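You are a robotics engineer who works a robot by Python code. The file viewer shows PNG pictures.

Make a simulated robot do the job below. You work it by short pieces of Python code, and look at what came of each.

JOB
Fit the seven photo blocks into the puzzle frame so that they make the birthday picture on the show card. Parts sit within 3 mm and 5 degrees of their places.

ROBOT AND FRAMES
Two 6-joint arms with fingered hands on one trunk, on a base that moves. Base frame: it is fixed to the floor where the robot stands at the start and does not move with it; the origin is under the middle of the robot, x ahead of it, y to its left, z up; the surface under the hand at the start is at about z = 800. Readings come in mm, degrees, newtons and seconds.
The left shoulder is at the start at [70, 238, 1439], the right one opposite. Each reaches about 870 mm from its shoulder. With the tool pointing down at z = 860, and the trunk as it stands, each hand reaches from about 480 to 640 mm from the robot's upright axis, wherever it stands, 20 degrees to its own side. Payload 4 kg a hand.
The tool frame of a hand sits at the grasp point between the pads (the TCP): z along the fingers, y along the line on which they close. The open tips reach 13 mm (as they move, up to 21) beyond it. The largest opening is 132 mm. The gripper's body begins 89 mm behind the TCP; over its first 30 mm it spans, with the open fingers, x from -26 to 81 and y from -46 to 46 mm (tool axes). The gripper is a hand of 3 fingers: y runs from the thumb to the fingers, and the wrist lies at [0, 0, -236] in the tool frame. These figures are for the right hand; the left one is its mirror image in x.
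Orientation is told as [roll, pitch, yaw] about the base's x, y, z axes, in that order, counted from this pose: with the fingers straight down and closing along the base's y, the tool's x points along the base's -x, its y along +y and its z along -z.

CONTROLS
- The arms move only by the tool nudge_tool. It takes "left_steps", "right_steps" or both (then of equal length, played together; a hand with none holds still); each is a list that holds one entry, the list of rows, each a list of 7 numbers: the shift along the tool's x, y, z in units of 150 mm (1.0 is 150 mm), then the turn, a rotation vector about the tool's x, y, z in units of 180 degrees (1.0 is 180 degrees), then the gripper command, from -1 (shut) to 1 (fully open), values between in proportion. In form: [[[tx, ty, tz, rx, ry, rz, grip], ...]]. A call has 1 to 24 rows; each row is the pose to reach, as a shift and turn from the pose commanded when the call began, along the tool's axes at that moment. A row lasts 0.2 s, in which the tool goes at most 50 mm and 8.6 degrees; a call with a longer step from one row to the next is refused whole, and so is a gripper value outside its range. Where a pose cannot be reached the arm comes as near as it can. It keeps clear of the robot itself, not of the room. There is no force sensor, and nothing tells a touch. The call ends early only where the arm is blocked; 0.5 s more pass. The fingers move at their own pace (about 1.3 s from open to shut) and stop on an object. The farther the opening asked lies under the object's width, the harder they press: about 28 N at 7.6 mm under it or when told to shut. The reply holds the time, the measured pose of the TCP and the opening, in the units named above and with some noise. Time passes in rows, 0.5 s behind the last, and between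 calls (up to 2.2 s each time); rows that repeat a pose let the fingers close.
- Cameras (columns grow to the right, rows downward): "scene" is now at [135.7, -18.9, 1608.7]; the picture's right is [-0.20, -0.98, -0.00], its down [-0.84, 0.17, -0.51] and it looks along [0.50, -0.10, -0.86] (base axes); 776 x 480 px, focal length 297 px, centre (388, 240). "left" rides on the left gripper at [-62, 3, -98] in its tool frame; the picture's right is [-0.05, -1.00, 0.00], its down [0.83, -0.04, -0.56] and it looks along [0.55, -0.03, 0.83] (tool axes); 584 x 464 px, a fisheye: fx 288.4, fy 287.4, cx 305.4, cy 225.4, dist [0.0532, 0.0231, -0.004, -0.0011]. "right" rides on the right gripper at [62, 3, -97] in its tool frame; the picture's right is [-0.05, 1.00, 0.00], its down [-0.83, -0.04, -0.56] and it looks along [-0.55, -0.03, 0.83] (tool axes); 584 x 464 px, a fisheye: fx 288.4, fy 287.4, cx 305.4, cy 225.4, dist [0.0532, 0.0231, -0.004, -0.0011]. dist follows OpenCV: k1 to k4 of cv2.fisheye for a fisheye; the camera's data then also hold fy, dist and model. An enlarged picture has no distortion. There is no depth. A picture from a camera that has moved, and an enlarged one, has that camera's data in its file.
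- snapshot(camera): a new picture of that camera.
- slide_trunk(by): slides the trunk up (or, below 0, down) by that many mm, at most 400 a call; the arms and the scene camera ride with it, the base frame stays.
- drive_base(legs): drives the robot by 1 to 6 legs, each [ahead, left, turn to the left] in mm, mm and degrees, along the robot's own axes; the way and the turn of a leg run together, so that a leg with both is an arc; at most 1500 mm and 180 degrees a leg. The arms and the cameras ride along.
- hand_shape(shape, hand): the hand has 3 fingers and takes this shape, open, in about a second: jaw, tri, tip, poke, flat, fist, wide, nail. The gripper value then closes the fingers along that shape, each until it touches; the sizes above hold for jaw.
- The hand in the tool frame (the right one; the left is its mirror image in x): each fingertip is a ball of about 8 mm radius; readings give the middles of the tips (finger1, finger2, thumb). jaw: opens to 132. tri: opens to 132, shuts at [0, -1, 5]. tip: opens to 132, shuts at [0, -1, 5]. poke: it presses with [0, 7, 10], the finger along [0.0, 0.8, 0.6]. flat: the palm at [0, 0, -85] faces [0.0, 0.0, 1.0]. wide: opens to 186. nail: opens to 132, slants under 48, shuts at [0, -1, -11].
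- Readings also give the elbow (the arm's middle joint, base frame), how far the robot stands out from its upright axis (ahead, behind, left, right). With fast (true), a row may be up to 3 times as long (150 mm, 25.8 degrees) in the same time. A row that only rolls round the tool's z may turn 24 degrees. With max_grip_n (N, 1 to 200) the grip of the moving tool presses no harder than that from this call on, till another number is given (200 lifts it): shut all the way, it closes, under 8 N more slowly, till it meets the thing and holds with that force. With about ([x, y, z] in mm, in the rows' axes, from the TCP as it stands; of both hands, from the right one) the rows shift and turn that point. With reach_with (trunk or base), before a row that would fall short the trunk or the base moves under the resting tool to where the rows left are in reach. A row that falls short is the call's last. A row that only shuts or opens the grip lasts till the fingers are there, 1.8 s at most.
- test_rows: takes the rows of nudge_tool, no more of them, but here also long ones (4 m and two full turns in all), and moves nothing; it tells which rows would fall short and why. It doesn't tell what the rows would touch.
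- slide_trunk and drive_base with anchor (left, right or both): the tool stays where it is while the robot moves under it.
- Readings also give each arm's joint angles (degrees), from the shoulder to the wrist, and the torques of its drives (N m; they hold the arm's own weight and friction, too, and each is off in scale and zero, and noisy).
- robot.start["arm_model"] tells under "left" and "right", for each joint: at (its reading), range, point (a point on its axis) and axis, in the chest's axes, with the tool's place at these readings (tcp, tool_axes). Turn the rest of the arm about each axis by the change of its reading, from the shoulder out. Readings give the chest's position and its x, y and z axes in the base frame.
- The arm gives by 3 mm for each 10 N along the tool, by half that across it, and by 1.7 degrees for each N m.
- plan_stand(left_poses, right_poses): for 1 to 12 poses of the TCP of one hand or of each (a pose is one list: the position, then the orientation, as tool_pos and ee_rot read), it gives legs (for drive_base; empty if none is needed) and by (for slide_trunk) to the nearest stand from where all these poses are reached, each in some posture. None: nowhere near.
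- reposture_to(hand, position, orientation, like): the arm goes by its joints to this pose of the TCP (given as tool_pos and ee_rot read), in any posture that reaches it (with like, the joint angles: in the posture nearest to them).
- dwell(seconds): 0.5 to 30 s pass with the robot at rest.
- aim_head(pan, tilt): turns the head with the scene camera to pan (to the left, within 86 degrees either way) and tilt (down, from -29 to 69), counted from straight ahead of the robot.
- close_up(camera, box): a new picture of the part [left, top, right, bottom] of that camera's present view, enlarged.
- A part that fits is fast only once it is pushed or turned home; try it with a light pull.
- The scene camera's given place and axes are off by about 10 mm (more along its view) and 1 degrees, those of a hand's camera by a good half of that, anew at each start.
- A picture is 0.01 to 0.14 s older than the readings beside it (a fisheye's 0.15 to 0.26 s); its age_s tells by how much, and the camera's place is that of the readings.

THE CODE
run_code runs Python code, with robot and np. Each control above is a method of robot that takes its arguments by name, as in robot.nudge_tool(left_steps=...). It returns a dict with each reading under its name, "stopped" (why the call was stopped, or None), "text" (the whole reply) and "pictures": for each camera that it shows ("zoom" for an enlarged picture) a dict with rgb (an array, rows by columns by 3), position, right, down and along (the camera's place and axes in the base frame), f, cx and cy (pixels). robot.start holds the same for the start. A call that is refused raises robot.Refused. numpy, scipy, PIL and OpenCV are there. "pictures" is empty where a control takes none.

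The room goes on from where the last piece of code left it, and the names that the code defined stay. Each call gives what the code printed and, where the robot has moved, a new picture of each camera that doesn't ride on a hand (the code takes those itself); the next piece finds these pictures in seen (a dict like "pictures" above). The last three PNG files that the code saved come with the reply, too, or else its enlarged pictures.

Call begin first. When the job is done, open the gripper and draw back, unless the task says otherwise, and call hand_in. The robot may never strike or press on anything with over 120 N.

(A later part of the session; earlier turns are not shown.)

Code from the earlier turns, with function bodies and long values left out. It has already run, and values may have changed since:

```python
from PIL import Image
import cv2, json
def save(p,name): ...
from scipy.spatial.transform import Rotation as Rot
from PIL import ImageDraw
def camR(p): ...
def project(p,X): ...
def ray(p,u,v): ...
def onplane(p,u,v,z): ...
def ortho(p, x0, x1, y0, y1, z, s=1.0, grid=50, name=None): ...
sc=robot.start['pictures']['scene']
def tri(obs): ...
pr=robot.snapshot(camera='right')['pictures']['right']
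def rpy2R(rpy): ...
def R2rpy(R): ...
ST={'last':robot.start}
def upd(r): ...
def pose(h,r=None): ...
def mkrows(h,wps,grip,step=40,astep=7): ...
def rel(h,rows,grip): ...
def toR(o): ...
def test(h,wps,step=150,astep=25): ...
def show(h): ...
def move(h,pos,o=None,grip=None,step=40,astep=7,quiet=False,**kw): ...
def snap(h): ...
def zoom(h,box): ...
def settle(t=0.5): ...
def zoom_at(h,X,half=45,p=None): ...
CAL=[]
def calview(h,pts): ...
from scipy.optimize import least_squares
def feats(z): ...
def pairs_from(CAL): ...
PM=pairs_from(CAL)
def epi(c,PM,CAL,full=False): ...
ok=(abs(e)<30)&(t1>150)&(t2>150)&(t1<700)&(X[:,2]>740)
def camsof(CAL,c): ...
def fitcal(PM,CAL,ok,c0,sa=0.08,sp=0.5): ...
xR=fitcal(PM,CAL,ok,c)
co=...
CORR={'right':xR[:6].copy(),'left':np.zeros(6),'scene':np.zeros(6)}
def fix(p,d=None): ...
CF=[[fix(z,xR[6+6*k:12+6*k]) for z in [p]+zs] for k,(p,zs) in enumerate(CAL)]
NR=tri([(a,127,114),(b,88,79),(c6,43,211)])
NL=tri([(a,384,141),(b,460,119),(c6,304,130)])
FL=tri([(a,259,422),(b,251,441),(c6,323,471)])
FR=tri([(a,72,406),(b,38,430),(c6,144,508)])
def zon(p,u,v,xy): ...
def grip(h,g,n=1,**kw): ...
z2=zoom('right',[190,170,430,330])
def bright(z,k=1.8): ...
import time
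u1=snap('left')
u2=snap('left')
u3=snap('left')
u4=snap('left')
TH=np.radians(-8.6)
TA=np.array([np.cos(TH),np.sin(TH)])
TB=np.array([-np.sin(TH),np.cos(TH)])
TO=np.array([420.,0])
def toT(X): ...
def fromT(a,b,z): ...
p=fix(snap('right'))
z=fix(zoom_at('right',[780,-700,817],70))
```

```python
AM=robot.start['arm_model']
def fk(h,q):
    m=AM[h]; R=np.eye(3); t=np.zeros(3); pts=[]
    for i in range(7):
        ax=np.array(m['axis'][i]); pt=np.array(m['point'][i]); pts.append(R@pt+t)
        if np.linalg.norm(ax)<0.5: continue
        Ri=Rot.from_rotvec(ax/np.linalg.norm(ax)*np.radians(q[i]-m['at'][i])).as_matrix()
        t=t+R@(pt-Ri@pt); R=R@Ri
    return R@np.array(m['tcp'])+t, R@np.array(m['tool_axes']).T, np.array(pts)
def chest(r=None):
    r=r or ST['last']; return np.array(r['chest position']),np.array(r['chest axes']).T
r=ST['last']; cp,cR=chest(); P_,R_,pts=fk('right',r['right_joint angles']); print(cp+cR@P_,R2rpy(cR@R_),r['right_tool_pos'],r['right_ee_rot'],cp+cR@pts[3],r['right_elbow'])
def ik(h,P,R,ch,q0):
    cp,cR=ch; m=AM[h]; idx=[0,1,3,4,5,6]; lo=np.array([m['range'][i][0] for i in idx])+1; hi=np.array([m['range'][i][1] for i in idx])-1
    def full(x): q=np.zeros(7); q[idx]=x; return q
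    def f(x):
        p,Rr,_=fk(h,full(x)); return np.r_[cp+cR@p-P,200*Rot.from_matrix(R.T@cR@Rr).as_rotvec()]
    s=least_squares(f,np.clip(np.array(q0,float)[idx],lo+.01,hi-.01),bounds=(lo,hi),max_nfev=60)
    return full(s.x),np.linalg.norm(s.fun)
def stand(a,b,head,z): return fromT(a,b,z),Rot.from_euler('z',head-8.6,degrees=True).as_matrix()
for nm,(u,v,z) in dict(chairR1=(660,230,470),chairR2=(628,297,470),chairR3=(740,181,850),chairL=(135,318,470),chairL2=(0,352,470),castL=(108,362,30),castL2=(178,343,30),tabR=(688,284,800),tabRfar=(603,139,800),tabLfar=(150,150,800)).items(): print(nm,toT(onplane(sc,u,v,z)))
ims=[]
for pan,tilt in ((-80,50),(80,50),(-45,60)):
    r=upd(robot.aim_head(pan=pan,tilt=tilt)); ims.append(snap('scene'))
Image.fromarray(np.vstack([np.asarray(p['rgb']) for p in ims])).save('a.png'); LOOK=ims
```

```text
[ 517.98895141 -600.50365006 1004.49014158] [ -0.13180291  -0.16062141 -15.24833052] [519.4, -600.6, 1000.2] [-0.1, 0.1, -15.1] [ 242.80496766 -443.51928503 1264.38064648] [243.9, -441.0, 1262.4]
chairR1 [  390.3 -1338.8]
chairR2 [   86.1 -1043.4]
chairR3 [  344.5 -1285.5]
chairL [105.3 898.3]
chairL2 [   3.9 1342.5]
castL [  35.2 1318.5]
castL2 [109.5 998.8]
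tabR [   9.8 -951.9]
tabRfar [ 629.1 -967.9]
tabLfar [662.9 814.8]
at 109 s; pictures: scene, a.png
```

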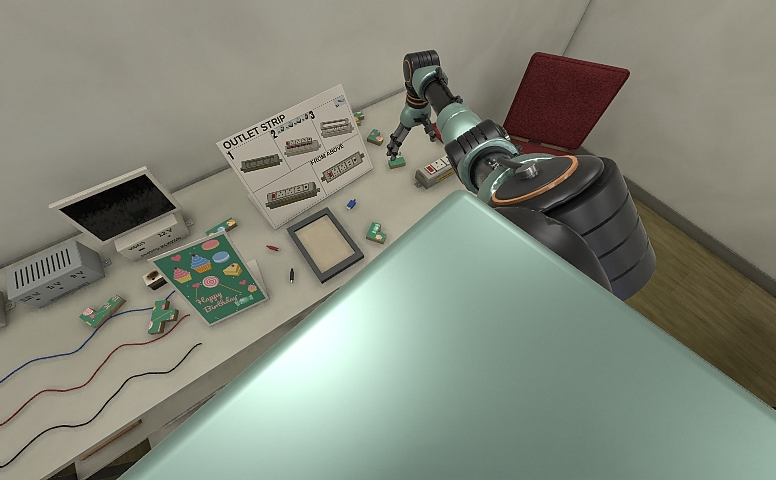

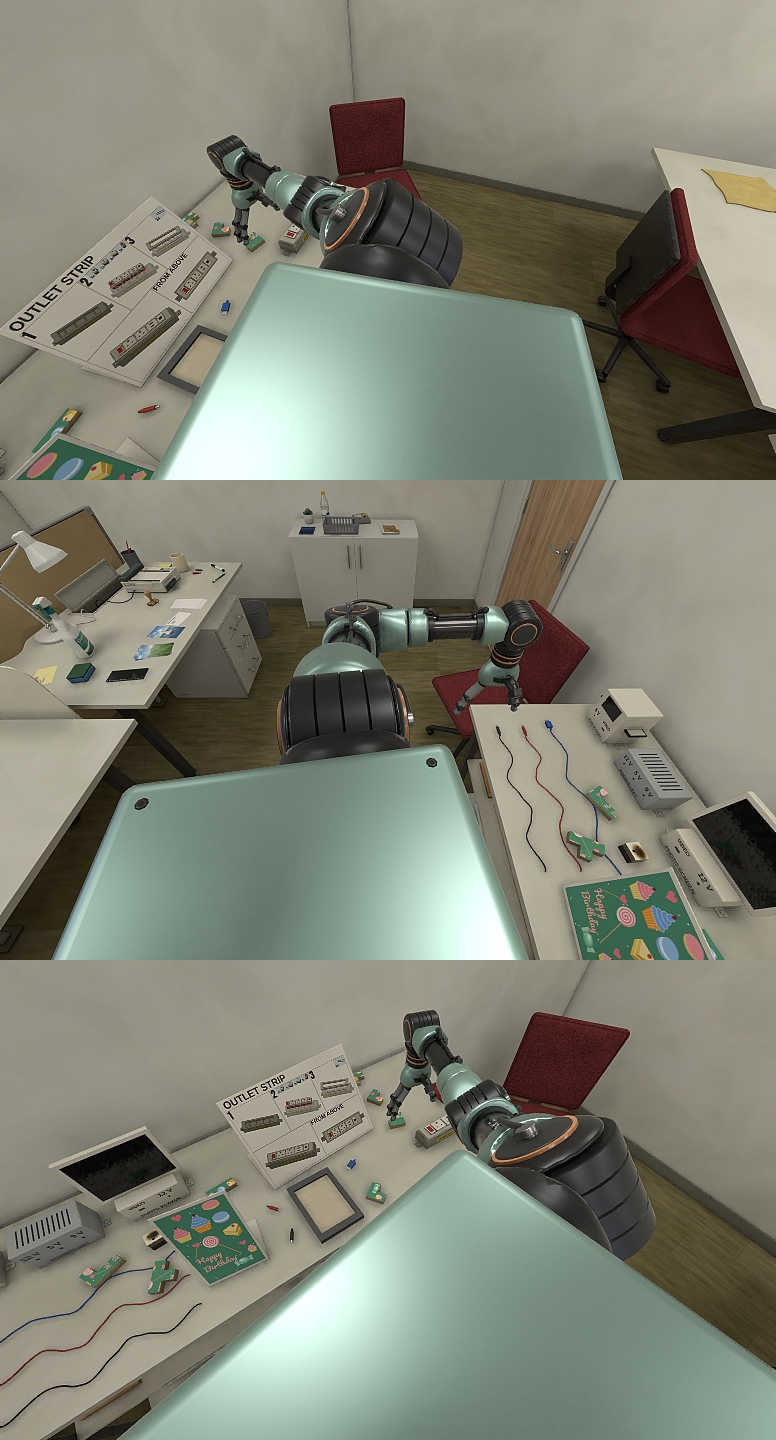

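```python
a,b,_=LOOK
for nm,(p_,u,v,z) in dict(cast1=(a,604,302,30),cast2=(a,663,385,30),cast3=(a,600,378,30),cast4=(a,583,322,80),back1=(a,672,190,900),back2=(a,696,250,900),backlow=(a,615,290,520),backlow2=(a,625,335,450),tab1=(a,652,148,760),tab2=(a,776,412,760),leg=(a,658,438,0),wall=(a,600,210,0),chR=(a,420,198,470),chRback=(a,404,98,900),tabB=(b,136,240,760),tabB2=(b,0,460,760),tabC=(b,150,228,760),tabD=(b,242,84,760),leg2=(b,195,295,0)).items(): print(nm,toT(onplane(p_,u,v,z)))
print('robot',toT([-3.4,-3]))
TG=dict(A=(87,-376),B=(313,-630),C=(464,-628),D=(606,-631),fTL=(232,-180),fBR=(82,-270))
for st in ((-270,-700,90,1300),(-270,-750,90,1250),(-270,-800,90,1250),(-270,-650,90,1250),(-300,-600,75,1250)):
    print(st)
    for k,(ta,tb) in TG.items():
        out=[]
        for z in (815,930):
            best=min((ik('right',fromT(ta,tb,z),rpy2R([0,0,0]),stand(*st),q0) for q0 in ([20,20,0,70,20,-90,0],[20,80,0,50,80,-60,0],[80,80,0,40,0,-60,0])),key=lambda s:round(s[1]))
            out.append((best[0].round().astype(int).tolist(),round(best[1])))
        print('  ',k,out)
```

```text
cast1 [-1283.  -1374.4]
cast2 [-1504.6  -964.4]
cast3 [-1210.7  -899.5]
cast4 [-1127.8 -1163.8]
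back1 [-1061.1 -1294.2]
back2 [-1056.8  -993. ]
backlow [-1041.9 -1074.3]
backlow2 [-1094.8  -914.1]
tab1 [-1191.8 -1861.2]
tab2 [-1226.1  -609.7]
leg [-1449.6  -716. ]
wall [-1370.7 -2266.4]
chR [  -96.7 -1425.9]
chRback [   97.6 -1688.2]
tabB [-1300.2   792.1]
tabB2 [-1270.2   117.7]
tabC [-1276.9   853.1]
tabD [-1296.5  2174.5]
leg2 [-1531.9   991.5]
robot [-418.2  -66.3]
(-270, -700, 90, 1300)
   A [([-18, 37, 0, 118, 36, -95, 8], 0), ([-17, 65, 0, 132, 61, -93, 29], 0)]
   B [([-65, 82, 0, 77, 114, -44, -43], 96), ([-65, 86, 0, 50, 145, -79, -76], 158)]
   C [([-65, 80, 0, 49, 143, -49, -81], 33), ([-65, 85, 0, 29, 152, -78, -90], 75)]
   D [([-14, 68, 0, 11, 100, -60, -92], 33), ([-25, 79, 0, 11, 113, -74, -93], 10)]
   fTL [([27, 32, 0, 60, 28, -91, -24], 0), ([30, 38, 0, 75, 34, -107, -18], 0)]
   fBR [([4, 23, 0, 100, 24, -103, -5], 0), ([7, 34, 0, 114, 40, -114, 7], 11)]
(-270, -750, 90, 1250)
   A [([-6, 36, 0, 116, 37, -106, 7], 0), ([3, 51, 0, 126, 58, -114, 22], 1)]
   B [([-60, 90, 0, 76, 116, -56, -38], 113), ([-40, 90, 0, 62, 115, -92, -45], 165)]
   C [([-65, 87, 0, 46, 146, -59, -78], 48), ([-54, 90, 0, 25, 142, -88, -83], 82)]
   D [([-3, 72, 0, 11, 89, -67, -88], 22), ([-5, 83, 0, 11, 94, -81, -88], 6)]
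   fTL [([41, 29, 0, 49, 22, -94, -27], 0), ([45, 33, 0, 62, 24, -110, -24], 0)]
   fBR [([15, 21, 0, 95, 22, -110, -7], 0), ([16, 36, 0, 109, 44, -114, 6], 31)]
(-270, -800, 90, 1250)
   A [([4, 28, 0, 107, 30, -109, 0], 0), ([9, 45, 0, 119, 53, -114, 15], 17)]
   B [([-50, 90, 0, 84, 100, -59, -20], 93), ([-29, 90, 0, 79, 99, -92, -22], 140)]
   C [([-60, 90, 0, 50, 138, -56, -68], 38), ([-36, 90, 0, 35, 122, -86, -69], 72)]
   D [([10, 71, 0, 11, 75, -68, -84], 26), ([23, 79, 0, 11, 65, -83, -85], 10)]
   fTL [([64, 24, 0, 11, 11, -76, -33], 4), ([60, 27, 0, 39, 14, -101, -30], 0)]
   fBR [([24, 17, 0, 83, 16, -107, -11], 0), ([26, 26, 0, 97, 32, -114, -3], 34)]
(-270, -650, 90, 1250)
   A [([-34, 68, 0, 132, 52, -78, 31], 0), ([-21, 90, 0, 142, 74, -82, 45], 25)]
   B [([-65, 76, 0, 54, 140, -66, -79], 135), ([-65, 78, 0, 27, 153, -99, -97], 180)]
   C [([-65, 77, 0, 35, 150, -66, -93], 58), ([-36, 79, 0, 3, 126, -98, -102], 84)]
   D [([-30, 72, 0, 11, 118, -65, -98], 22), ([-65, 83, 0, 10, 154, -77, -101], 5)]
   fTL [([15, 42, 0, 81, 40, -98, -15], 0), ([21, 50, 0, 90, 50, -111, -8], 0)]
   fBR [([-4, 33, 0, 116, 35, -107, 6], 0), ([3, 50, 0, 126, 58, -114, 21], 5)]
(-300, -600, 75, 1250)
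   A [([-16, 33, 0, 129, 33, -107, -3], 0), ([-6, 53, 0, 140, 60, -113, 18], 0)]
   B [([-60, 90, 0, 71, 123, -57, -60], 105), ([-40, 90, 0, 56, 118, -92, -66], 154)]
   C [([-60, 90, 0, 49, 140, -56, -84], 33), ([-36, 90, 0, 33, 123, -86, -86], 66)]
   D [([18, 69, 0, 11, 67, -67, -96], 35), ([35, 77, 0, 11, 53, -82, -97], 18)]
   fTL [([28, 23, 0, 74, 21, -104, -30], 0), ([31, 29, 0, 87, 30, -114, -24], 20)]
   fBR [([3, 13, 0, 112, 14, -114, -18], 5), ([6, 37, 0, 127, 50, -114, 4], 41)]
at 109 s; pictures: none, as the robot has not moved
```

```python
upd(robot.aim_head(pan=-12,tilt=59))
V=[]
for P,o in (([330,-450,930],[0,15,0]),([330,-450,930],[0,15,70]),([300,-300,850],[0,0,0]),([330,-330,900],[0,0,-140])):
    print(P,o,test('right',[(P,o)])['text'].split('\n')[0])
move('right',[340,-480,950],[0,10,0]); settle(); V.append(fix(snap('right')))
move('right',[340,-480,950],[10,5,70]); settle(); V.append(fix(snap('right')))
Image.fromarray(np.hstack([bright(v) for v in V])).save('a.png')
```

```text
[330, -450, 930] [0, 15, 0] every row is in reach
[330, -450, 930] [0, 15, 70] every row is in reach
[300, -300, 850] [0, 0, 0] every row is in reach
[330, -330, 900] [0, 0, -140] every row is in reach
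right t 111.7 [339.1, -479.4, 951.8] [0.0, 9.7, 0.0] w 130.5 q [-9.8, 50.9, 0.0, 96.9, 51.0, -94.2, -84.6]
right t 114.8 [339.9, -481.5, 947.6] [10.1, 4.9, 70.3] w 130.5 q [-7.9, 48.4, 0.0, 95.6, 47.5, -97.0, -155.7]
at 115 s; pictures: scene, a.png
```

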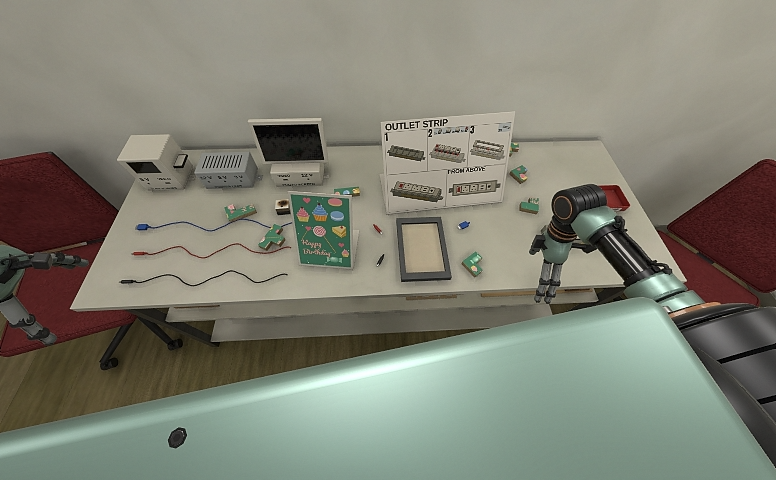

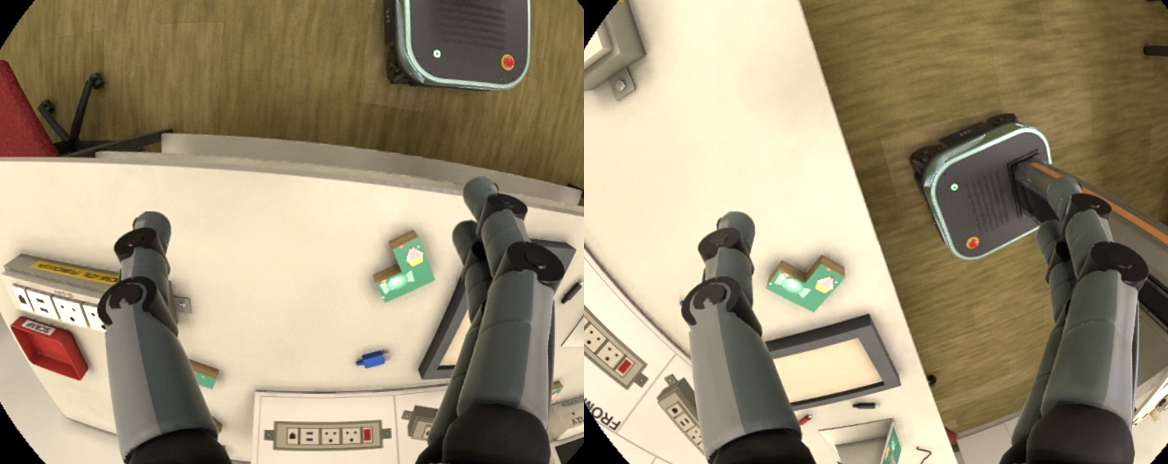

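```python
print('stop',tri([(V[0],508,62),(V[1],972-584,243),(u4,922-584,688-464)]))
print('green',tri([(V[0],437,54),(V[1],954-584,187),(u4,971-584,716-464)]))
print('shelf corner',tri([(V[0],162,134),(sc,598,303)]))
for z in (120,200): print(z,[toT(onplane(V[0],u,v,z)) for u,v in ((163,134),(300,140),(400,152),(500,170))],toT(onplane(V[0],173,131,z-80)))
print('casters',[toT(onplane(V[0],u,v,30)) for u,v in ((97,80),(46,108))], 'seat',[toT(onplane(V[0],u,v,480)) for u,v in ((5,62),(55,152))])
zb=fix(zoom('right',[310,95,490,275]))
ortho(zb,-330,330,-330,330,50,1.0,50,'a.png'); ortho(zb,-330,330,-330,330,230,1.0,50,'b.png')
Image.fromarray(bright(np.hstack([np.asarray(Image.open('a.png')),np.asarray(Image.open('b.png'))]),2.2)).save('c.png')
import os; os.remove('a.png'); os.remove('b.png')
```

```text
stop (array([141.4, 115.8, 255.8]), array([3.5, 7.8, 9.9]))
green (array([ 141.9, -120.9,  255.8]), array([4.8, 6.3, 9.4]))
shelf corner (array([ 287.6, -592.1,  867. ]), array([14.4, 14.4]))
120 [array([  65.3, -981. ]), array([  58.2, -508.8]), array([  56.7, -174.2]), array([ 56.5, 237.3])] [  63.4 -980.6]
200 [array([  54.9, -939.6]), array([  48.4, -507.5]), array([  47.1, -201.4]), array([ 46.8, 175.1])] [  54.  -942.4]
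casters [array([ -137.6, -1326.8]), array([  -40.8, -1626.6])] seat [array([ -179.7, -1286.6]), array([   62.9, -1116.3])]
at 115 s; pictures: c.png
```

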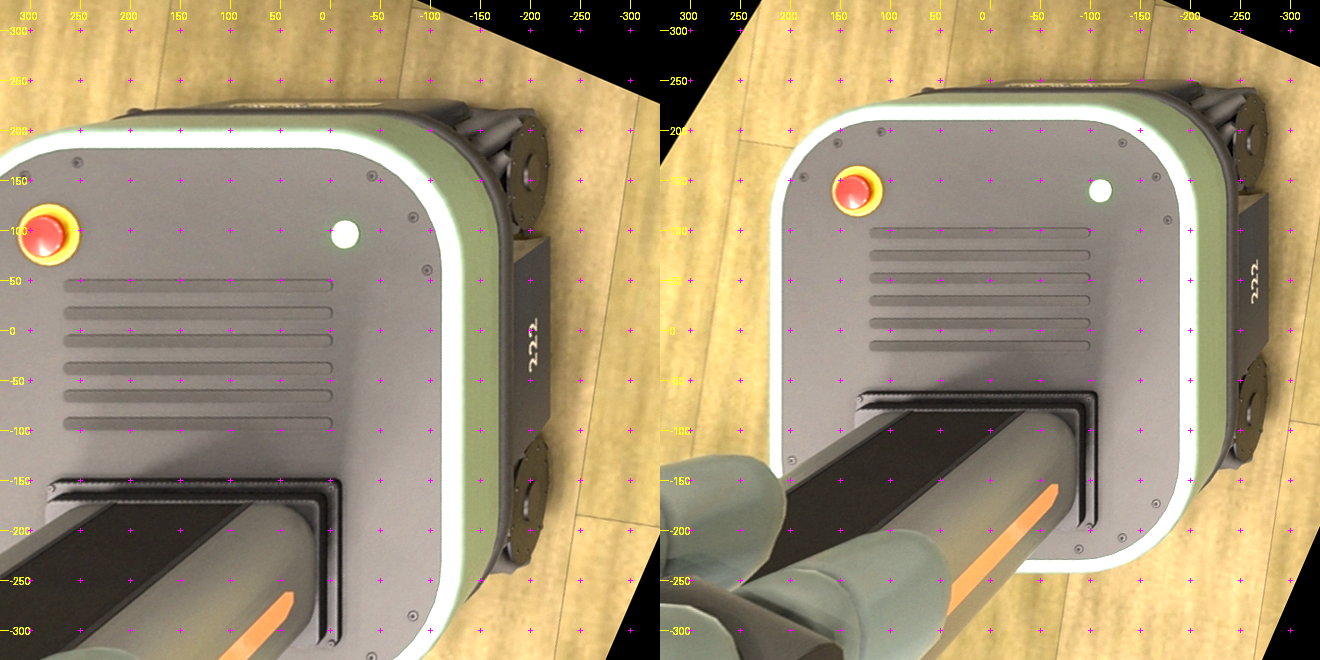

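```python
# 3D points with descriptors from right-camera views: poster plane and block A top
def ray_n(p,n): d=np.c_[n,np.ones(len(n))]@camR(p).T; return d/np.linalg.norm(d,axis=1)[:,None]
PN=np.array([1,-co[1],-co[2]]); PD=co[0]-co[2]*800
def onposter(p,u,v): d=ray(p,u,v); return p['position']+d*(PD-PN@p['position'])/(PN@d)
X3=[];D3=[]
for k in (0,1,5,6):
    for zi in (1,3,4):
        z=CF[k][zi]; n,d=feats(z); dr=ray_n(z,n)
        if zi==1: t=(816.8-z['position'][2])/dr[:,2]
        else: t=(PD-PN@z['position'])/(dr@PN)
        X3.append(z['position']+dr*t[:,None]); D3.append(d)
X3=np.vstack(X3); D3=np.vstack(D3)
obs=[]
for box in ([380,110,460,170],[440,110,520,170],[380,160,460,220],[440,160,520,220],[440,240,510,290]):
    z=zoom('scene',box); n,d=feats(z)
    for m in cv2.BFMatcher().knnMatch(d,D3,k=6):
        a=m[0]; others=[x for x in m[1:] if np.linalg.norm(X3[x.trainIdx]-X3[a.trainIdx])>4]
        if others and a.distance<0.75*others[0].distance: obs.append((*n[a.queryIdx],*X3[a.trainIdx]))
obs=np.array(obs); s0=snap('scene')
zf=zoom('scene',[385,205,470,290]); save(zf,'a.png')
def sres(c):
    R=camR(s0)@Rot.from_rotvec(np.radians(c[:3])).as_matrix(); C=s0['position']+camR(s0)@c[3:]
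    Xc=(obs[:,2:]-C)@R; return np.r_[((Xc[:,:2]/Xc[:,2:]-obs[:,:2])*1000).ravel(),c[:3]/1,c[3:]/10]
c=np.zeros(6)
for fs in (20,5,1): c=least_squares(sres,c,loss='cauchy',f_scale=fs).x
print(len(obs),c.round(2),np.median(abs(sres(c)))); CORR['scene']=c
s1=fix(s0); zf=fix(zf)
print(project(zf,np.array([NR[0],NL[0],FL[0],FR[0]])).round(1))
save(s1,'b.png')
```

```text
786 [  0.09   0.51  -0.89  15.99   6.61 -41.64] 0.15506271605499056
[[490.3 374.1]
 [267.3 382.4]
 [243.  105.3]
 [445.2  99.1]]
at 115 s; pictures: a.png, b.png
```

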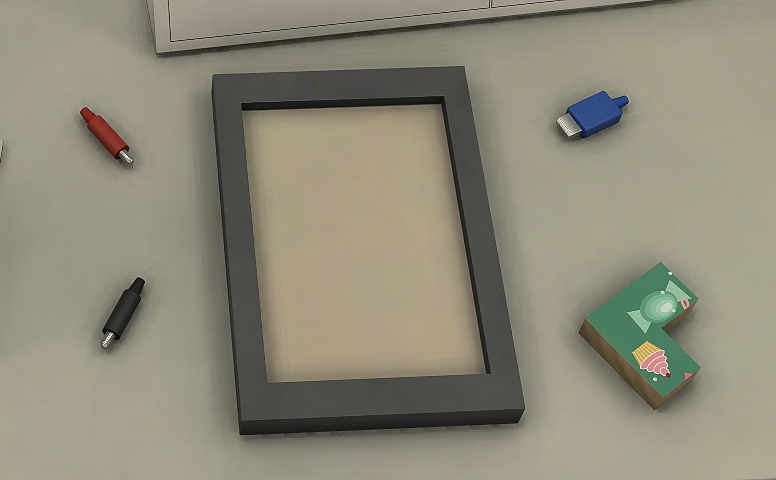

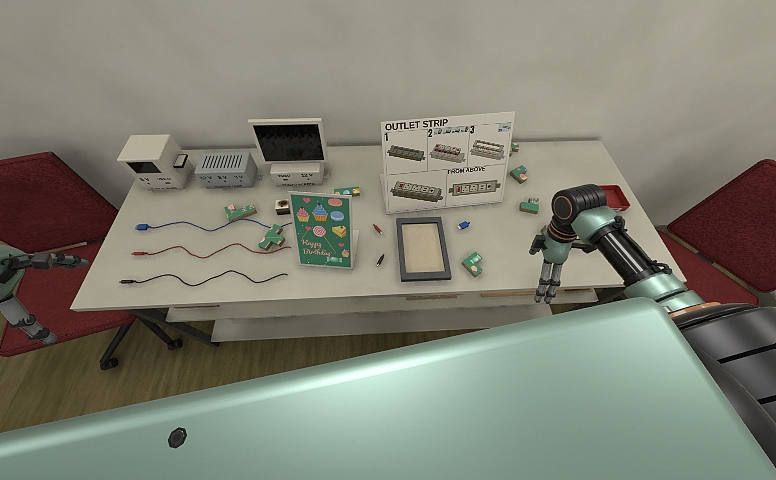

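```python
def T3(X): return np.r_[toT(X),round(X[2])]
for nm,(u,v) in dict(TL=(381,122),TR=(515,111),BL=(388,214),BR=(503,202)).items(): print('poster',nm,T3(onposter(s1,u,v)))
zc=fix(zoom('scene',[282,188,362,272])); save(zc,'a.png')
g=np.asarray(zc['rgb']).astype(np.uint8)
hsv=cv2.cvtColor(g,cv2.COLOR_RGB2HSV); m=((hsv[...,0]>55)&(hsv[...,0]<95)&(hsv[...,1]>70)).astype(np.uint8)
cc=max(cv2.findContours(m,cv2.RETR_EXTERNAL,cv2.CHAIN_APPROX_NONE)[0],key=cv2.contourArea)
q=cv2.approxPolyDP(cv2.convexHull(cc),8,True)[:,0].astype(float)
def cardpts(x):
    X0=np.array([x[0],x[1],810]); e1=np.array([np.sin(x[2]),-np.cos(x[2]),0]); e2=np.array([np.cos(x[2])*np.sin(x[3]),np.sin(x[2])*np.sin(x[3]),np.cos(x[3])]); w=x[4]
    return np.array([X0+e2*1.5*w,X0+e2*1.5*w+e1*w,X0+e1*w,X0])
s_=q.sum(1); d_=q[:,0]-q[:,1]; src=np.array([q[s_.argmin()],q[d_.argmax()],q[s_.argmax()],q[d_.argmin()]])
s=least_squares(lambda x:(project(zc,cardpts(x))-src).ravel(),[570,150,-0.2,0.3,140]); print(s.x,s.fun.round(1)); print([T3(X) for X in cardpts(s.x)])
for nm,(u,v,z) in dict(E=(347,191,817),F=(240,210,817),G=(273,236,817),socket=(283,205,830),monbaseL=(274,186,800),monbaseR=(324,184,800),pu=(203,187,800),pu2=(254,186,800),wallL=(340,146,800),wallR=(560,139,800),strip=(548,248,800)).items(): print(nm,T3(onplane(s1,u,v,z)))
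for z in (950,1000,1050): print('monitor top',z,T3(onplane(s1,249,119,z)),T3(onplane(s1,324,118,z)))
Image.fromarray(bright(fix(zoom('scene',[230,105,380,215])),1.3)).save('b.png')
```

```text
poster TL [ 448.4 -102.1 1066. ]
poster TR [ 486.9 -518.9 1066. ]
poster BL [ 299.6 -119.4  806. ]
poster BR [ 336.8 -535.4  804. ]
[561.70582832 141.95637908  -0.28253389   0.43352436 156.23461612] [-0.1 -0.4 -0.2  0.2 -0.1  0.   0.4  0.2]
[array([ 216.5,  148.6, 1023. ]), array([ 195.8,   -6.3, 1023. ]), array([ 98.3,   6.7, 810. ]), array([118.9, 161.6, 810. ])]
E [398.8  23.  817. ]
F [328.5 385.9 817. ]
G [218.5 258.7 817. ]
socket [334.  237.8 830. ]
monbaseL [447.6 293.6 800. ]
monbaseR [450.4 110.8 800. ]
pu [452.5 550.5 800. ]
pu2 [450.4 366.6 800. ]
wallL [652.4  57.9 800. ]
wallR [ 663.9 -865.4  800. ]
strip [ 144.7 -638.4  800. ]
monitor top 950 [631.1 361.5 950. ] [628.6  96.1 950. ]
monitor top 1000 [ 563.2  330.  1000. ] [ 560.8   83.8 1000. ]
monitor top 1050 [ 495.3  298.5 1050. ] [ 493.1   71.5 1050. ]
at 115 s; pictures: a.png, b.png
```

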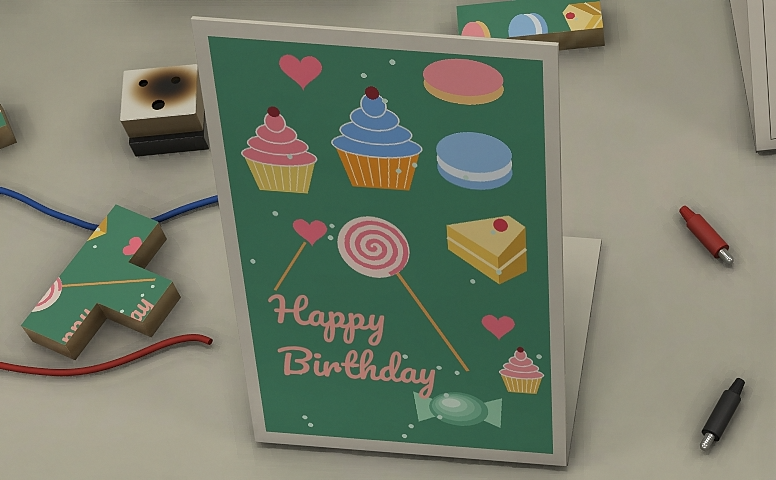

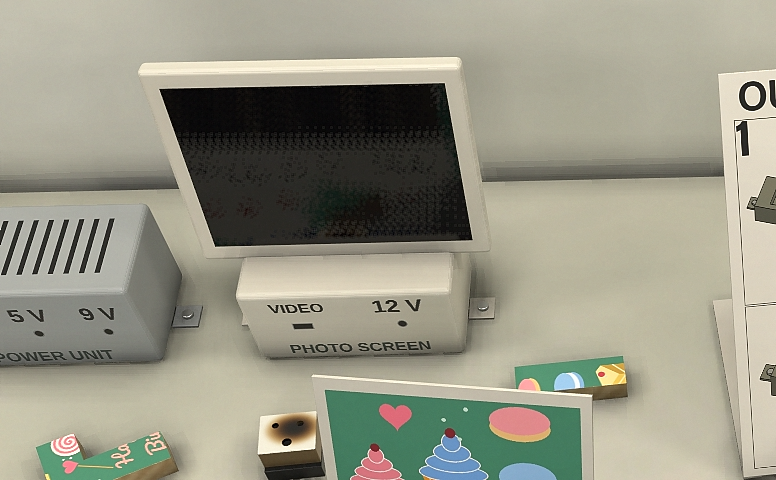

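```python
from scipy.ndimage import map_coordinates, gaussian_filter1d, gaussian_filter
def chan(p,kind):
    key='_'+kind
    if key not in p:
        im=np.asarray(p['rgb']).astype(float)
        p[key]=gaussian_filter(im.mean(2) if kind=='lum' else im[...,1]-im[...,0],0.7)
    return p[key]
def find_edges(p,A,B,N,kind,pol,rad_mm,thr,green=False):
    # A: points (n,3); B: tangents; N: offsets dir (3D) to the + side. pol=+1: value rises towards +N
    a=project(p,A); t=project(p,A+B*0.1)-a; t/=np.linalg.norm(t,axis=1)[:,None]
    nn=(project(p,A+N*0.1)-a)/0.1; n=np.c_[-t[:,1],t[:,0]]; sg=np.sign((n*nn).sum(1)); n*=sg[:,None]; scale=(n*nn).sum(1)
    rad=np.clip(rad_mm*scale,2.0,40); M=int(np.ceil(np.nanmax(rad)))+6; s=np.arange(-M,M+.01,0.25)
    im=chan(p,kind); H,W=im.shape
    prof=0
    for o in (-1.5,0,1.5):
        q=a[:,None,:]+n[:,None,:]*s[None,:,None]+t[:,None,:]*o
        prof=prof+map_coordinates(im,[q[...,1]-0.5,q[...,0]-0.5],order=1,mode='nearest')/3
    gr=gaussian_filter1d(prof,3,axis=1,order=1)*4*np.asarray(pol).reshape(-1,1)
    gm=np.where(abs(s)[None,:]<=rad[:,None],gr,-1e9); k=gm.argmax(1); i=np.arange(len(a)); k=np.clip(k,1,len(s)-2)
    g0,g1,g2=gr[i,k-1],gr[i,k],gr[i,k+1]; den=g0-2*g1+g2
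    off=s[k]+0.25*np.clip(np.where(den<0,0.5*(g0-g2)/np.where(den<0,den,-1),0),-1,1)
    ok=(g1>thr)&(g1>=g0)&(g1>=g2)&(a[:,0]>4)&(a[:,0]<W-4)&(a[:,1]>4)&(a[:,1]<H-4)
    if green:
        ki=np.clip(k-14,0,len(s)-1); ko=np.clip(k+14,0,len(s)-1)
        ok&=(prof[i,ki]>14)&(prof[i,ko]<0.45*prof[i,ki])
    return a+n*off[:,None],n,ok,scale
def Rz(t): t=np.radians(t); return np.array([[np.cos(t),-np.sin(t),0],[np.sin(t),np.cos(t),0],[0,0,1]])
# frame-local axes: X = picture up (far), Y = picture left, origin at the centre of the opening, z = base z
def frame_pts(f,step=4):
    x,y,th,L,W,bl,bw,zt,zf,z0=f; P=[];T=[];N=[];K=[]
    for kind,(hl,hw,z) in enumerate(((L/2,W/2,zt),(L/2+bl,W/2+bw,zt),(L/2,W/2,zf),(L/2+bl,W/2+bw,z0))):
        for n in ((1,0),(-1,0),(0,1),(0,-1)):
            n=np.array([*n,0.]); t=np.array([-n[1],n[0],0]); m=int((120 if n[0] else 180)/step); ext=(hw if n[0] else hl)-4
            for s in np.linspace(-ext,ext,m): P.append(n*(hl if n[0] else hw)+t*s+[0,0,z]);T.append(t);N.append(n);K.append(kind)
    R=Rz(th); return np.array(P)@R.T+[x,y,0],np.array(T)@R.T,np.array(N)@R.T,np.array(K)
def frame_meas(p,f,rad,kinds=(0,1,2,3)):
    P,T,N,K=frame_pts(f); d=p['position']-P; side=(d*N).sum(1)/d[:,2]
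    hw=f[7]-f[8]; ho=f[7]-f[9]
    pol=np.zeros(len(P))
    pol[(K==0)&(side>0.03)]=-1          # inner wall hidden: floor -> rim, darker outward
    pol[(K==0)&(side<-0.25)]=+1         # inner wall seen: wall darker than the rim top
    pol[(K==2)&(side<-0.25)]=-1
    pol[(K==1)&(side<-0.03)]=+1
    pol[(K==3)&(side>0.2)]=+1
    m=(pol!=0)&np.isin(K,kinds); idx=np.where(m)[0]
    uv,n,ok,sc_=find_edges(p,P[m],T[m],N[m],'lum',pol[m],rad,2.0)
    return idx[ok],uv[ok],n[ok],sc_[ok]
f0=np.array([543.5,-244.3,-8.6,181,121,21.5,15,818.3,811,801])
def withcam(z,c,d):
    R=camR(z)@Rot.from_rotvec(np.radians(c[:3])).as_matrix(); C=z['position']+camR(z)@c[3:6]
    R=Rot.from_rotvec(np.radians(d[:3])).as_matrix()@R; q=dict(z); q.update(position=C+d[3:],right=R[:,0],down=R[:,1],along=R[:,2]); return q
n=len(CAL); x=np.r_[xR,f0]; sg=np.r_[[0.7]*3,[6]*3,np.tile([0.06]*3+[0.5]*3,n)]
e=epi(xR,PM,CAL); Pg=PM[ok&(abs(e)<0.8)][::3]
for k in range(n): chan(CAL[k][1][1],'lum')
for rad in (3,1.5,1.0):
    ms=[frame_meas(withcam(CAL[k][1][1],x[:6],x[6+6*k:12+6*k]),x[-10:],rad) for k in range(n)]
    def res(x):
        P=frame_pts(x[-10:])[0]; out=[]
        for k,(idx,uv,nn,s_) in enumerate(ms): out.append(((project(withcam(CAL[k][1][1],x[:6],x[6+6*k:12+6*k]),P[idx])-uv)*nn).sum(1)/0.3)
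        return np.concatenate(out)
    for it in range(2):
        w=1/np.sqrt(1+(res(x)/1.5)**2)
        x=least_squares(lambda x:np.r_[0.3*w*res(x),0.5*epi(x[:-10],Pg,CAL)/0.25,x[:-10]/sg],x,max_nfev=5).x
    print(rad,np.median(abs(res(x)))*0.3,x[:6].round(2),x[-10:].round(2))
print(x[6:-10].reshape(-1,6).round(2)); xR2=x.copy()
e,t1,t2,X=epi(x[:-10],PM,CAL,True); g=ok&(abs(e)<1); blk=g&(X[:,0]<540)&(X[:,1]<-300)&(X[:,1]>-420); print(np.median(abs(e[ok])),np.percentile(X[blk,2],[25,50,75]))
```

```text
3 0.09693283111748012 [ 0.2  -0.05 -0.15 -4.8  -4.26 -2.85] [ 543.94 -244.3    -8.56  181.37  121.16   21.55   15.5   818.56  810.57  798.82]
1.5 0.09500203446612612 [ 0.2  -0.04 -0.13 -4.83 -4.21 -2.75] [ 544.05 -244.19   -8.58  181.36  121.3    21.53   15.46  818.6   810.52  798.81]
1.0 0.09552502696872046 [ 0.2  -0.03 -0.12 -4.84 -4.21 -2.72] [ 544.07 -244.15   -8.58  181.35  121.34   21.52   15.43  818.62  810.52  798.78]
[[-0.07  0.01 -0.04  0.19 -0.56 -0.7 ]
 [-0.02 -0.11 -0.   -1.12 -0.01  0.26]
 [-0.07 -0.02 -0.08  1.   -0.02 -0.56]
 [ 0.05  0.   -0.05  0.25 -0.4   0.41]
 [-0.03 -0.    0.05  0.19 -0.35  0.26]
 [ 0.1   0.06 -0.   -0.4  -0.03  0.82]
 [ 0.    0.03  0.06  0.54  0.47 -0.39]
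 [-0.01 -0.02  0.01 -0.47  0.33  0.14]
 [ 0.03  0.03  0.05 -0.18  0.57 -0.24]]
0.15523715840496574 [816.70150991 816.77193121 816.85333446]
at 115 s; pictures: none, as the robot has not moved
```

```python
CORR['right']=xR2[:6].copy(); FRM=xR2[-10:].copy()
CF=[[fix(z,xR2[6+6*k:12+6*k]) for z in [p]+zs] for k,(p,zs) in enumerate(CAL)]
CELLS=dict(A=[(4,3),(5,2),(5,3)],B=[(4,1),(5,0),(5,1)],C=[(0,0),(0,1),(1,0)],D=[(1,1),(1,2),(2,2)],E=[(0,2),(0,3),(1,3),(2,3)],F=[(2,0),(2,1),(3,0),(4,0)],G=[(3,1),(3,2),(3,3),(4,2)])
def cxy(r,c): return np.array([90-30*r,60-30*c,0.])   # r,c in cell units from the top-left corner
def centre(k): return np.mean([cxy(r+.5,c+.5) for r,c in CELLS[k]],0)
INSET=0.4
def blk_pts(k,inset=None,step=2.0,marg=2.0):
    inset=INSET if inset is None else inset
    P=[];T=[];N=[]
    for r,c in CELLS[k]:
        for dr,dc in ((1,0),(-1,0),(0,1),(0,-1)):
            if (r+dr,c+dc) in CELLS[k]: continue
            n=np.array([-dr,-dc,0.]); t=np.array([-n[1],n[0],0])
            for s in np.arange(-15+marg,15-marg+.01,step): P.append(cxy(r+.5,c+.5)-centre(k)+n*(15-inset)+t*s);T.append(t);N.append(n)
    return np.array(P),np.array(T),np.array(N)
# block pose: (pos of the centroid of its top face, R with X = picture up, Y = picture left, Z = up)
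def bpose(v): return np.array(v[:3],float),Rz(v[5])@Rot.from_euler('xy',v[3:5],degrees=True).as_matrix()
def fit_blk(k,pics,v0,free=(0,1,5),rads=(5,3,1.5,0.8),fit_inset=False,verbose=True,sig=None):
    v=np.r_[np.array(v0,float),INSET]; free=list(free)+([6] if fit_inset else []); vs=v.copy()
    P0,T,N=blk_pts(k,0)
    def world(v): t,R=bpose(v); return (P0-N*v[6])@R.T+t,T@R.T,N@R.T
    for rad in rads:
        ms=[]
        for p in pics:
            uv,n,ok,s_=find_edges(p,*world(v),'gr',-np.ones(len(P0)),rad,2.5,green=True); ms.append((np.where(ok)[0],uv[ok],n[ok],s_[ok]))
        def res(y):
            w=v.copy(); w[free]=y; W=world(w)[0]
            r=np.concatenate([((project(p,W[i])-uv)*n).sum(1)/s_ for p,(i,uv,n,s_) in zip(pics,ms)])
            if sig is not None: r=np.r_[r,0.1*(y-vs[free])/np.array(sig)]
            return r
        s=least_squares(res,v[free],loss='cauchy' if rad<2 else 'soft_l1',f_scale=max(0.1,rad/8)); v[free]=s.x
    r=res(v[free])
    if verbose: print('fit',k,v.round(2),'n',len(r),'of',len(P0)*len(pics),'med',np.median(abs(r)).round(3),'inl',(abs(r)<0.3).mean().round(2))
    return v[:6]
def overlay(p,items,k=1.5,up=1):
    I=Image.fromarray(bright(p,k)); I=I.resize((I.width*up,I.height*up),Image.BICUBIC); d=ImageDraw.Draw(I)
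    for X,col in items:
        for u,v in project(p,X)*up:
            if np.isfinite(u): d.rectangle([u-1,v-1,u,v],fill=col)
    return np.asarray(I)
def outline(k,v): t,R=bpose(v); return blk_pts(k)[0]@R.T+t
def guess(k,corner_rc,xy,th,z=816.8):
    off=Rz(th)@(cxy(*corner_rc)-centre(k)); return np.array([xy[0]-off[0],xy[1]-off[1],z,0,0,th])
vA=guess('A',(6,4),(467.7,-352.5),-154)
vA=fit_blk('A',[CF[k][1] for k in range(9)],vA,free=(0,1,2,5),fit_inset=True)
for k in (0,1,4,5,7): fit_blk('A',[CF[k][1],CF[k][0]],vA,fit_inset=True)
zz=fix(z2); tp,tR=zz['tcp']; it=[]
for cen in ([12,26.3,5],[-12,26.3,5],[0,-26.7,3.8]):
    C=tp+tR@np.array(cen); d=C-zz['position']; d/=np.linalg.norm(d); e1=np.cross(d,[0,0,1]); e1/=np.linalg.norm(e1); e2=np.cross(d,e1)
    it.append((np.array([C+8*(np.cos(a)*e1+np.sin(a)*e2) for a in np.linspace(0,6.28,60)]),(255,0,0)))
Image.fromarray(np.hstack([overlay(zz,it),overlay(CF[0][1],[(outline('A',vA),(255,0,255))])])).save('a.png')
```

```text
fit A [ 456.34 -385.8   816.77    0.      0.   -154.38    0.25] n 569 of 1008 med 0.026 inl 1.0
fit A [ 456.28 -385.84  816.77    0.      0.   -154.42    0.28] n 190 of 224 med 0.049 inl 0.98
fit A [ 456.4  -385.82  816.77    0.      0.   -154.41    0.27] n 161 of 224 med 0.051 inl 0.98
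fit A [ 456.31 -385.77  816.77    0.      0.   -154.4     0.32] n 158 of 224 med 0.04 inl 0.99
fit A [ 456.32 -385.86  816.77    0.      0.   -154.45    0.2 ] n 175 of 224 med 0.052 inl 0.94
fit A [ 456.35 -385.74  816.77    0.      0.   -154.4     0.3 ] n 150 of 224 med 0.025 inl 0.99
at 115 s; pictures: a.png
```

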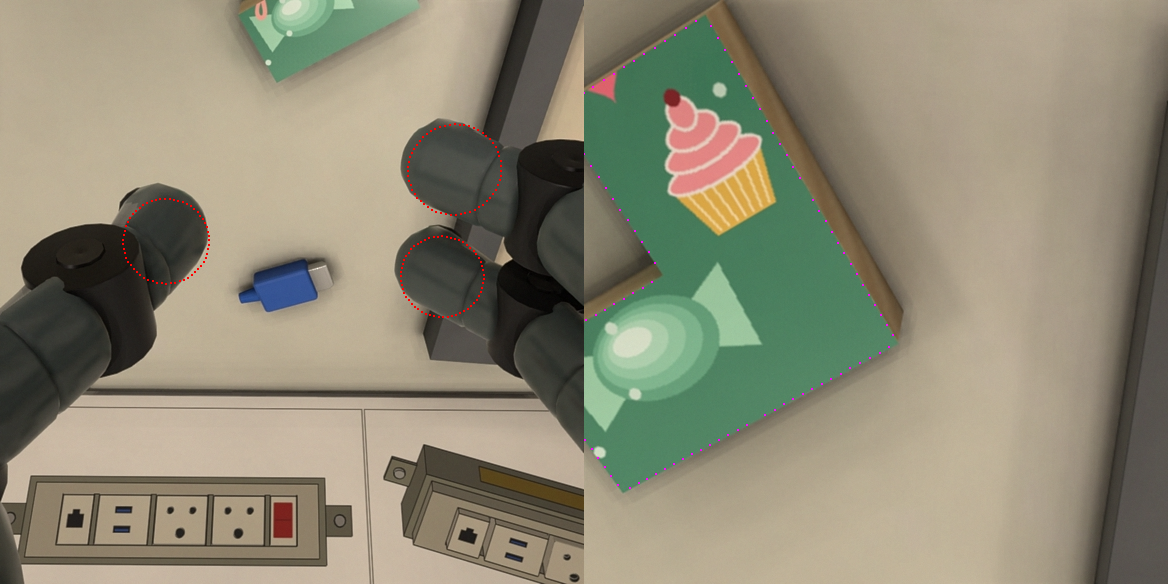

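```python
INSET=0.27
from scipy.spatial import cKDTree
def quad(a,b,c,d,n=25):
    a,b,c,d=[fromT(*q) for q in (a,b,c,d)]; u=np.linspace(0,1,n)[:,None,None]; v=np.linspace(0,1,n)[None,:,None]
    return ((a*(1-u)+b*u)*(1-v)+(d*(1-u)+c*u)*v).reshape(-1,3)
def box(a0,a1,b0,b1,z1,n=12):
    return np.vstack([quad((a0,b0,z),(a1,b0,z),(a1,b1,z),(a0,b1,z),n) for z in np.linspace(800,z1,5)])
OBS=dict(poster=np.vstack([quad((298,-117,800),(335,-537,800),(488,-521,1068),(450,-100,1068),50),quad((298,-117,805),(335,-537,805),(490,-523,805),(452,-102,805))]),
 card=np.vstack([quad((113,172,800),(92,-5,800),(200,-17,1035),(222,160,1035),35),quad((113,172,805),(92,-5,805),(215,-19,805),(236,158,805))]),
 monitor=np.vstack([box(448,560,105,298,880),quad((480,70,880),(480,335,880),(550,335,1030),(550,70,1030))]),
 power=box(450,600,362,555,900),strip=box(135,215,-930,-630,855,25),socket=box(310,360,213,262,842,6),tray=box(260,380,-950,-810,830),
 wall=quad((672,-1200,800),(672,900,800),(672,900,1500),(672,-1200,1500),90))
OT={k:cKDTree(v) for k,v in OBS.items()}
def body(h,q,ch,half=50):
    cp,cR=ch; P,R,pts=fk(h,q); W=pts@cR.T+cp; P=cp+cR@P; R=cR@R; S=[]
    for a,b,r in ((W[1],W[3],68),(W[3],W[5],52),(W[5],P-R[:,2]*125,48)):
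        for t in np.linspace(0,1,12): S.append([*(a+(b-a)*t),r])
    sx=1 if h=='right' else -1
    for l,r in (((62*sx,0,-112),28),((40*sx,0,-130),28),((0,half+10,-30),20),((0,-half-10,-30),14),((0,half+5,-60),24),((0,-half-5,-60),16),((0,30,-105),28),((0,-30,-105),28),((12,half,4),9),((-12,half,4),9),((0,-half,4),9)):
        S.append([*(P+R@np.array(l)),r])
    return np.array(S)
def clear(h,q,ch,half=50):
    S=body(h,q,ch,half); d={k:(t.query(S[:,:3])[0]-S[:,3]).min() for k,t in OT.items()}; k=min(d,key=d.get); return k,round(d[k])
Q0S=([20,20,0,70,20,-90,0],[20,70,0,50,70,-70,-60],[70,70,0,40,0,-70,-60])
def solve(P,o,ch,h='right'):
    return min((ik(h,np.array(P,float),toR(o),ch,q0) for q0 in Q0S),key=lambda s:round(s[1]))
TG=dict(A=(87,-376,-64),B=(313,-630,70),C=(464,-628,24),D=(606,-631,-14),fT=(217,-223,-98),fL=(232,-190,-8),fB=(82,-260,-8))
for st in ((-220,-800,90,1330),(-220,-850,90,1280),(-220,-900,90,1280),(-220,-850,90,1200)):
    print(st)
    for k,(ta,tb,yw) in TG.items():
        out=[]
        for z in (817,900):
            q,e=solve(fromT(ta,tb,z),[0,0,yw],stand(*st)); out.append((q.round().astype(int).tolist(),round(e),clear('right',q,stand(*st))))
        print('  ',k,out)
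```

```text
(-220, -800, 90, 1330)
   A [([2, 14, 0, 99, 14, -101, 58], 0, ('strip', 103)), ([5, 18, 0, 110, 20, -114, 62], 3, ('strip', 108))]
   B [([-65, 90, 0, 102, 69, -34, -55], 44, ('strip', 26)), ([-49, 90, 0, 106, 75, -63, -57], 96, ('strip', 43))]
   C [([-65, 88, 0, 69, 128, -35, -77], 17, ('poster', 33)), ([-56, 90, 0, 57, 131, -59, -83], 63, ('poster', 26))]
   D [([8, 63, 0, 11, 76, -63, -69], 15, ('wall', 33)), ([-20, 76, 0, 30, 101, -68, -59], 0, ('wall', 14))]
   fT [([39, 20, 0, 42, 16, -84, 74], 0, ('poster', 30)), ([37, 23, 0, 60, 19, -99, 78], 0, ('poster', 71))]
   fL [([57, 20, 0, 11, 11, -69, -21], 6, ('poster', 50)), ([48, 22, 0, 41, 14, -92, -17], 0, ('poster', 88))]
   fB [([24, 8, 0, 71, 8, -95, -3], 0, ('strip', 150)), ([26, 10, 0, 83, 9, -109, -2], 0, ('strip', 156))]
(-220, -850, 90, 1280)
   A [([13, 13, 0, 96, 13, -108, 57], 0, ('strip', 68)), ([13, 20, 0, 107, 25, -114, 63], 23, ('strip', 72))]
   B [([-50, 90, 0, 102, 78, -52, -62], 55, ('strip', 35)), ([-34, 90, 0, 104, 83, -77, -63], 93, ('poster', 42))]
   C [([-53, 90, 0, 66, 119, -49, -69], 30, ('poster', 24)), ([-38, 90, 0, 58, 114, -72, -72], 64, ('poster', 10))]
   D [([21, 65, 0, 11, 64, -70, -65], 8, ('wall', 25)), ([-12, 79, 0, 34, 95, -75, -53], 0, ('wall', 14))]
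   fT [([58, 19, 0, 19, 10, -78, 71], 0, ('poster', 30)), ([52, 21, 0, 44, 13, -98, 74], 0, ('poster', 71))]
   fL [([63, 19, 0, 11, 9, -70, -20], 22, ('poster', 56)), ([70, 20, 0, 11, 7, -81, -20], 6, ('poster', 90))]
   fB [([35, 8, 0, 63, 6, -98, -4], 0, ('strip', 138)), ([38, 9, 0, 73, 7, -111, -3], 0, ('strip', 149))]
(-220, -900, 90, 1280)
   A [([22, 10, 0, 83, 10, -105, 54], 0, ('strip', 89)), ([24, 13, 0, 94, 15, -114, 57], 16, ('strip', 91))]
   B [([-45, 90, 0, 101, 80, -52, -64], 31, ('strip', 28)), ([-30, 90, 0, 102, 85, -74, -65], 66, ('strip', 48))]
   C [([-47, 90, 0, 70, 110, -48, -61], 9, ('poster', 38)), ([-32, 90, 0, 65, 106, -70, -62], 42, ('poster', 16))]
   D [([29, 63, 0, 11, 54, -69, -61], 17, ('wall', 36)), ([40, 68, 0, 11, 45, -81, -62], 1, ('wall', 15))]
   fT [([63, 17, 0, 11, 8, -69, 72], 29, ('poster', 41)), ([71, 18, 0, 11, 6, -80, 72], 13, ('poster', 75))]
   fL [([63, 17, 0, 11, 8, -65, -18], 52, ('poster', 67)), ([71, 18, 0, 11, 6, -75, -19], 36, ('poster', 102))]
   fB [([49, 6, 0, 38, 4, -88, -6], 0, ('card', 175)), ([49, 7, 0, 54, 5, -103, -5], 0, ('card', 180))]
(-220, -850, 90, 1200)
   A [([13, 19, 0, 107, 24, -114, 63], 22, ('strip', -8)), ([15, 34, 0, 116, 47, -114, 76], 48, ('strip', 31))]
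   B [([-35, 90, 0, 104, 83, -76, -63], 92, ('poster', 21)), ([-19, 90, 0, 106, 87, -97, -62], 116, ('poster', 32))]
   C [([-39, 90, 0, 58, 114, -72, -71], 63, ('poster', 7)), ([-21, 90, 0, 52, 105, -92, -72], 84, ('poster', 14))]
   D [([-10, 79, 0, 33, 93, -75, -53], 0, ('wall', 14)), ([-23, 90, 0, 32, 110, -80, -55], 10, ('wall', 1))]
   fT [([52, 21, 0, 43, 13, -97, 74], 0, ('poster', 30)), ([56, 22, 0, 52, 13, -109, 75], 0, ('poster', 71))]
   fL [([70, 20, 0, 11, 7, -81, -20], 6, ('poster', 50)), ([71, 20, 0, 24, 7, -96, -19], 0, ('poster', 88))]
   fB [([38, 9, 0, 73, 7, -111, -3], 0, ('strip', 81)), ([41, 11, 0, 79, 11, -114, -2], 35, ('strip', 93))]
at 115 s; pictures: none, as the robot has not moved
```

```python
def amax(head):
    t=np.radians(head); return -(max(abs(np.cos(t))*235+abs(np.sin(t))*222,0))+12
LO=np.array([r[0] for r in AM['right']['range']]); HI=np.array([r[1] for r in AM['right']['range']])
def score(st,poses,half=40,verbose=False):
    ch=stand(*st); s=1e9; q=Q0S[1]
    for P,o in poses:
        q,e=ik('right',P,toR(o),ch,q)
        if e>0.5:
            q2,e2=ik('right',P,toR(o),ch,Q0S[0])
            if e2<e: q,e=q2,e2
        k,c=clear('right',q,ch,half); jm=min(q[0]-LO[0],q[1]-LO[1],(88-q[1])*1.0,(q[3]-15)*0.7,HI[3]-q[3],q[5]-LO[5],-q[5]-30)
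        el=body('right',q,ch)[:24]; tb=(el[:,2]-el[:,3]).min()-800
        s=min(s,jm-e,(c if k!='wall' else c+30)/2.5,tb/6)
        if verbose: print('   ',T3(P),q.round().astype(int),round(e),k,c,'arm over table',round(tb))
    return s
def search(poses,heads,bs,zs,da=(0,),half=40,top=4):
    R=[]
    for hd in heads:
        for d in da:
            for b in bs:
                for z in zs:
                    st=(round(amax(hd)-d),b,hd,z); sh=stand(*st); S=sh[0]+sh[1]@[67,-237,0]
                    ds=[np.linalg.norm(P+[0,0,236]-S) for P,o in poses]
                    if max(ds)>640 or min(ds)<300: continue
                    R.append((round(score(st,poses,half),1),st))
    R.sort(reverse=True)
    for r in R[:top]: print(r)
    if R: score(R[0][1],poses,half,True)
t0=time.time()
print('D'); search([(fromT(606,-631,817),[0,0,-14]),(fromT(590,-631,900),[0,0,-14])],(90,),(-750,-800,-850),(1200,1250,1300))
print('C'); search([(fromT(464,-628,817),[0,0,24]),(fromT(464,-628,900),[0,0,24])],(20,45,70,90),(-950,-850,-750,-650,-550),(1200,1280,1360))
print('frame'); search([(fromT(217,-223,828),[0,0,-98]),(fromT(217,-223,900),[0,0,-98]),(fromT(90,-250,828),[0,0,-8]),(fromT(90,-250,900),[0,0,-8])],(0,45,90),(-800,-700,-600,-500,-300,-100,50),(1330,1410,1490),da=(0,120))
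print(time.time()-t0)
```

```text
D
(np.float64(-18.0), (-210, -800, 90, 1300))
(np.float64(-18.7), (-210, -850, 90, 1250))
(np.float64(-23.9), (-210, -750, 90, 1300))
(np.float64(-26.9), (-210, -850, 90, 1200))
    [ 606. -631.  817.] [  8  66   0  12  76 -69 -68] 0 wall 14 arm over table 201
    [ 590. -631.  900.] [-57  90   0  39 141 -62 -61] 16 wall 9 arm over table 279
C
(16.0, (-277, -750, 70, 1360))
(16.0, (-277, -850, 70, 1280))
(np.float64(15.8), (-311, -550, 45, 1280))
(np.float64(14.7), (-311, -650, 45, 1280))
    [ 464. -628.  817.] [  8  50   0  51  53 -73 -83] 0 poster 51 arm over table 201
    [ 464. -628.  900.] [ -2  63   0  67  66 -78 -73] 0 poster 40 arm over table 284
frame
(17.6, (-210, -500, 90, 1490))
(17.6, (-210, -600, 90, 1490))
(17.6, (-223, 50, 0, 1490))
(17.6, (-311, -100, 45, 1490))
    [ 217. -223.  828.] [-20  30   0  84  31 -65  86] 0 poster 44 arm over table 212
    [ 217. -223.  900.] [-26  40   0 100  38 -72  96] 0 poster 79 arm over table 284
    [  90. -250.  828.] [-25  12   0  96  11 -71   1] 0 card 174 arm over table 212
    [  90. -250.  900.] [-29  16   0 112  14 -82   5] 0 card 178 arm over table 284
13.251566648483276
at 115 s; pictures: none, as the robot has not moved
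```

```python
def base(): return np.array(ST['last']['robot x, y, heading'],float)
def baseT(): b=base(); return np.r_[toT(b),round(b[2]+8.6,1)]
def drive(a,b,head=None,**kw):
    x,y,hd=base(); d=fromT(a,b,0)[:2]-[x,y]; t=np.radians(hd)
    leg=[float(d[0]*np.cos(t)+d[1]*np.sin(t)),float(-d[0]*np.sin(t)+d[1]*np.cos(t)),0.0 if head is None else float(head-8.6-hd)]
    r=upd(robot.drive_base(legs=[leg],**kw)); print('base',baseT(),'tcp',T3(pose('right')[0]),'chest z',r['chest position'][2])
    if r.get('stopped'): print(r['text']); raise RuntimeError('drive stopped')
    return r
def turn(head):
    r=upd(robot.drive_base(legs=[[0,0,float(head-8.6-base()[2])]])); print('base',baseT(),'tcp',T3(pose('right')[0]))
    if r.get('stopped'): print(r['text']); raise RuntimeError('turn stopped')
def trunk(z,**kw):
    r=upd(robot.slide_trunk(by=float(z-ST['last']['chest position'][2]),**kw)); print('chest',r['chest position'],'tcp',T3(pose('right')[0]))
    if r.get('stopped'): print(r['text']); raise RuntimeError('trunk stopped')
print(test('right',[([400,-430,1020],[0,0,0])])['text'])
move('right',[400,-430,1020],[0,0,0])
drive(-420,-560)
upd(robot.aim_head(pan=-60,tilt=50))
```

```text
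every row is in reach
right fingertips at the last pose, as now bent (base frame): [[388.0, -356.0, 1014.0], [412.0, -356.0, 1014.0], [400.0, -505.0, 1015.0]]
right t 118.0 [399.5, -428.9, 1019.9] [0.1, -0.2, -0.2] w 130.5 q [-3.8, 50.1, 0.0, 108.4, 50.6, -97.8, -75.7]
base [-415.9 -556.8    8.2] tcp [  41.6 -920.  1020. ] chest z 1438.8
at 123 s; pictures: scene
```

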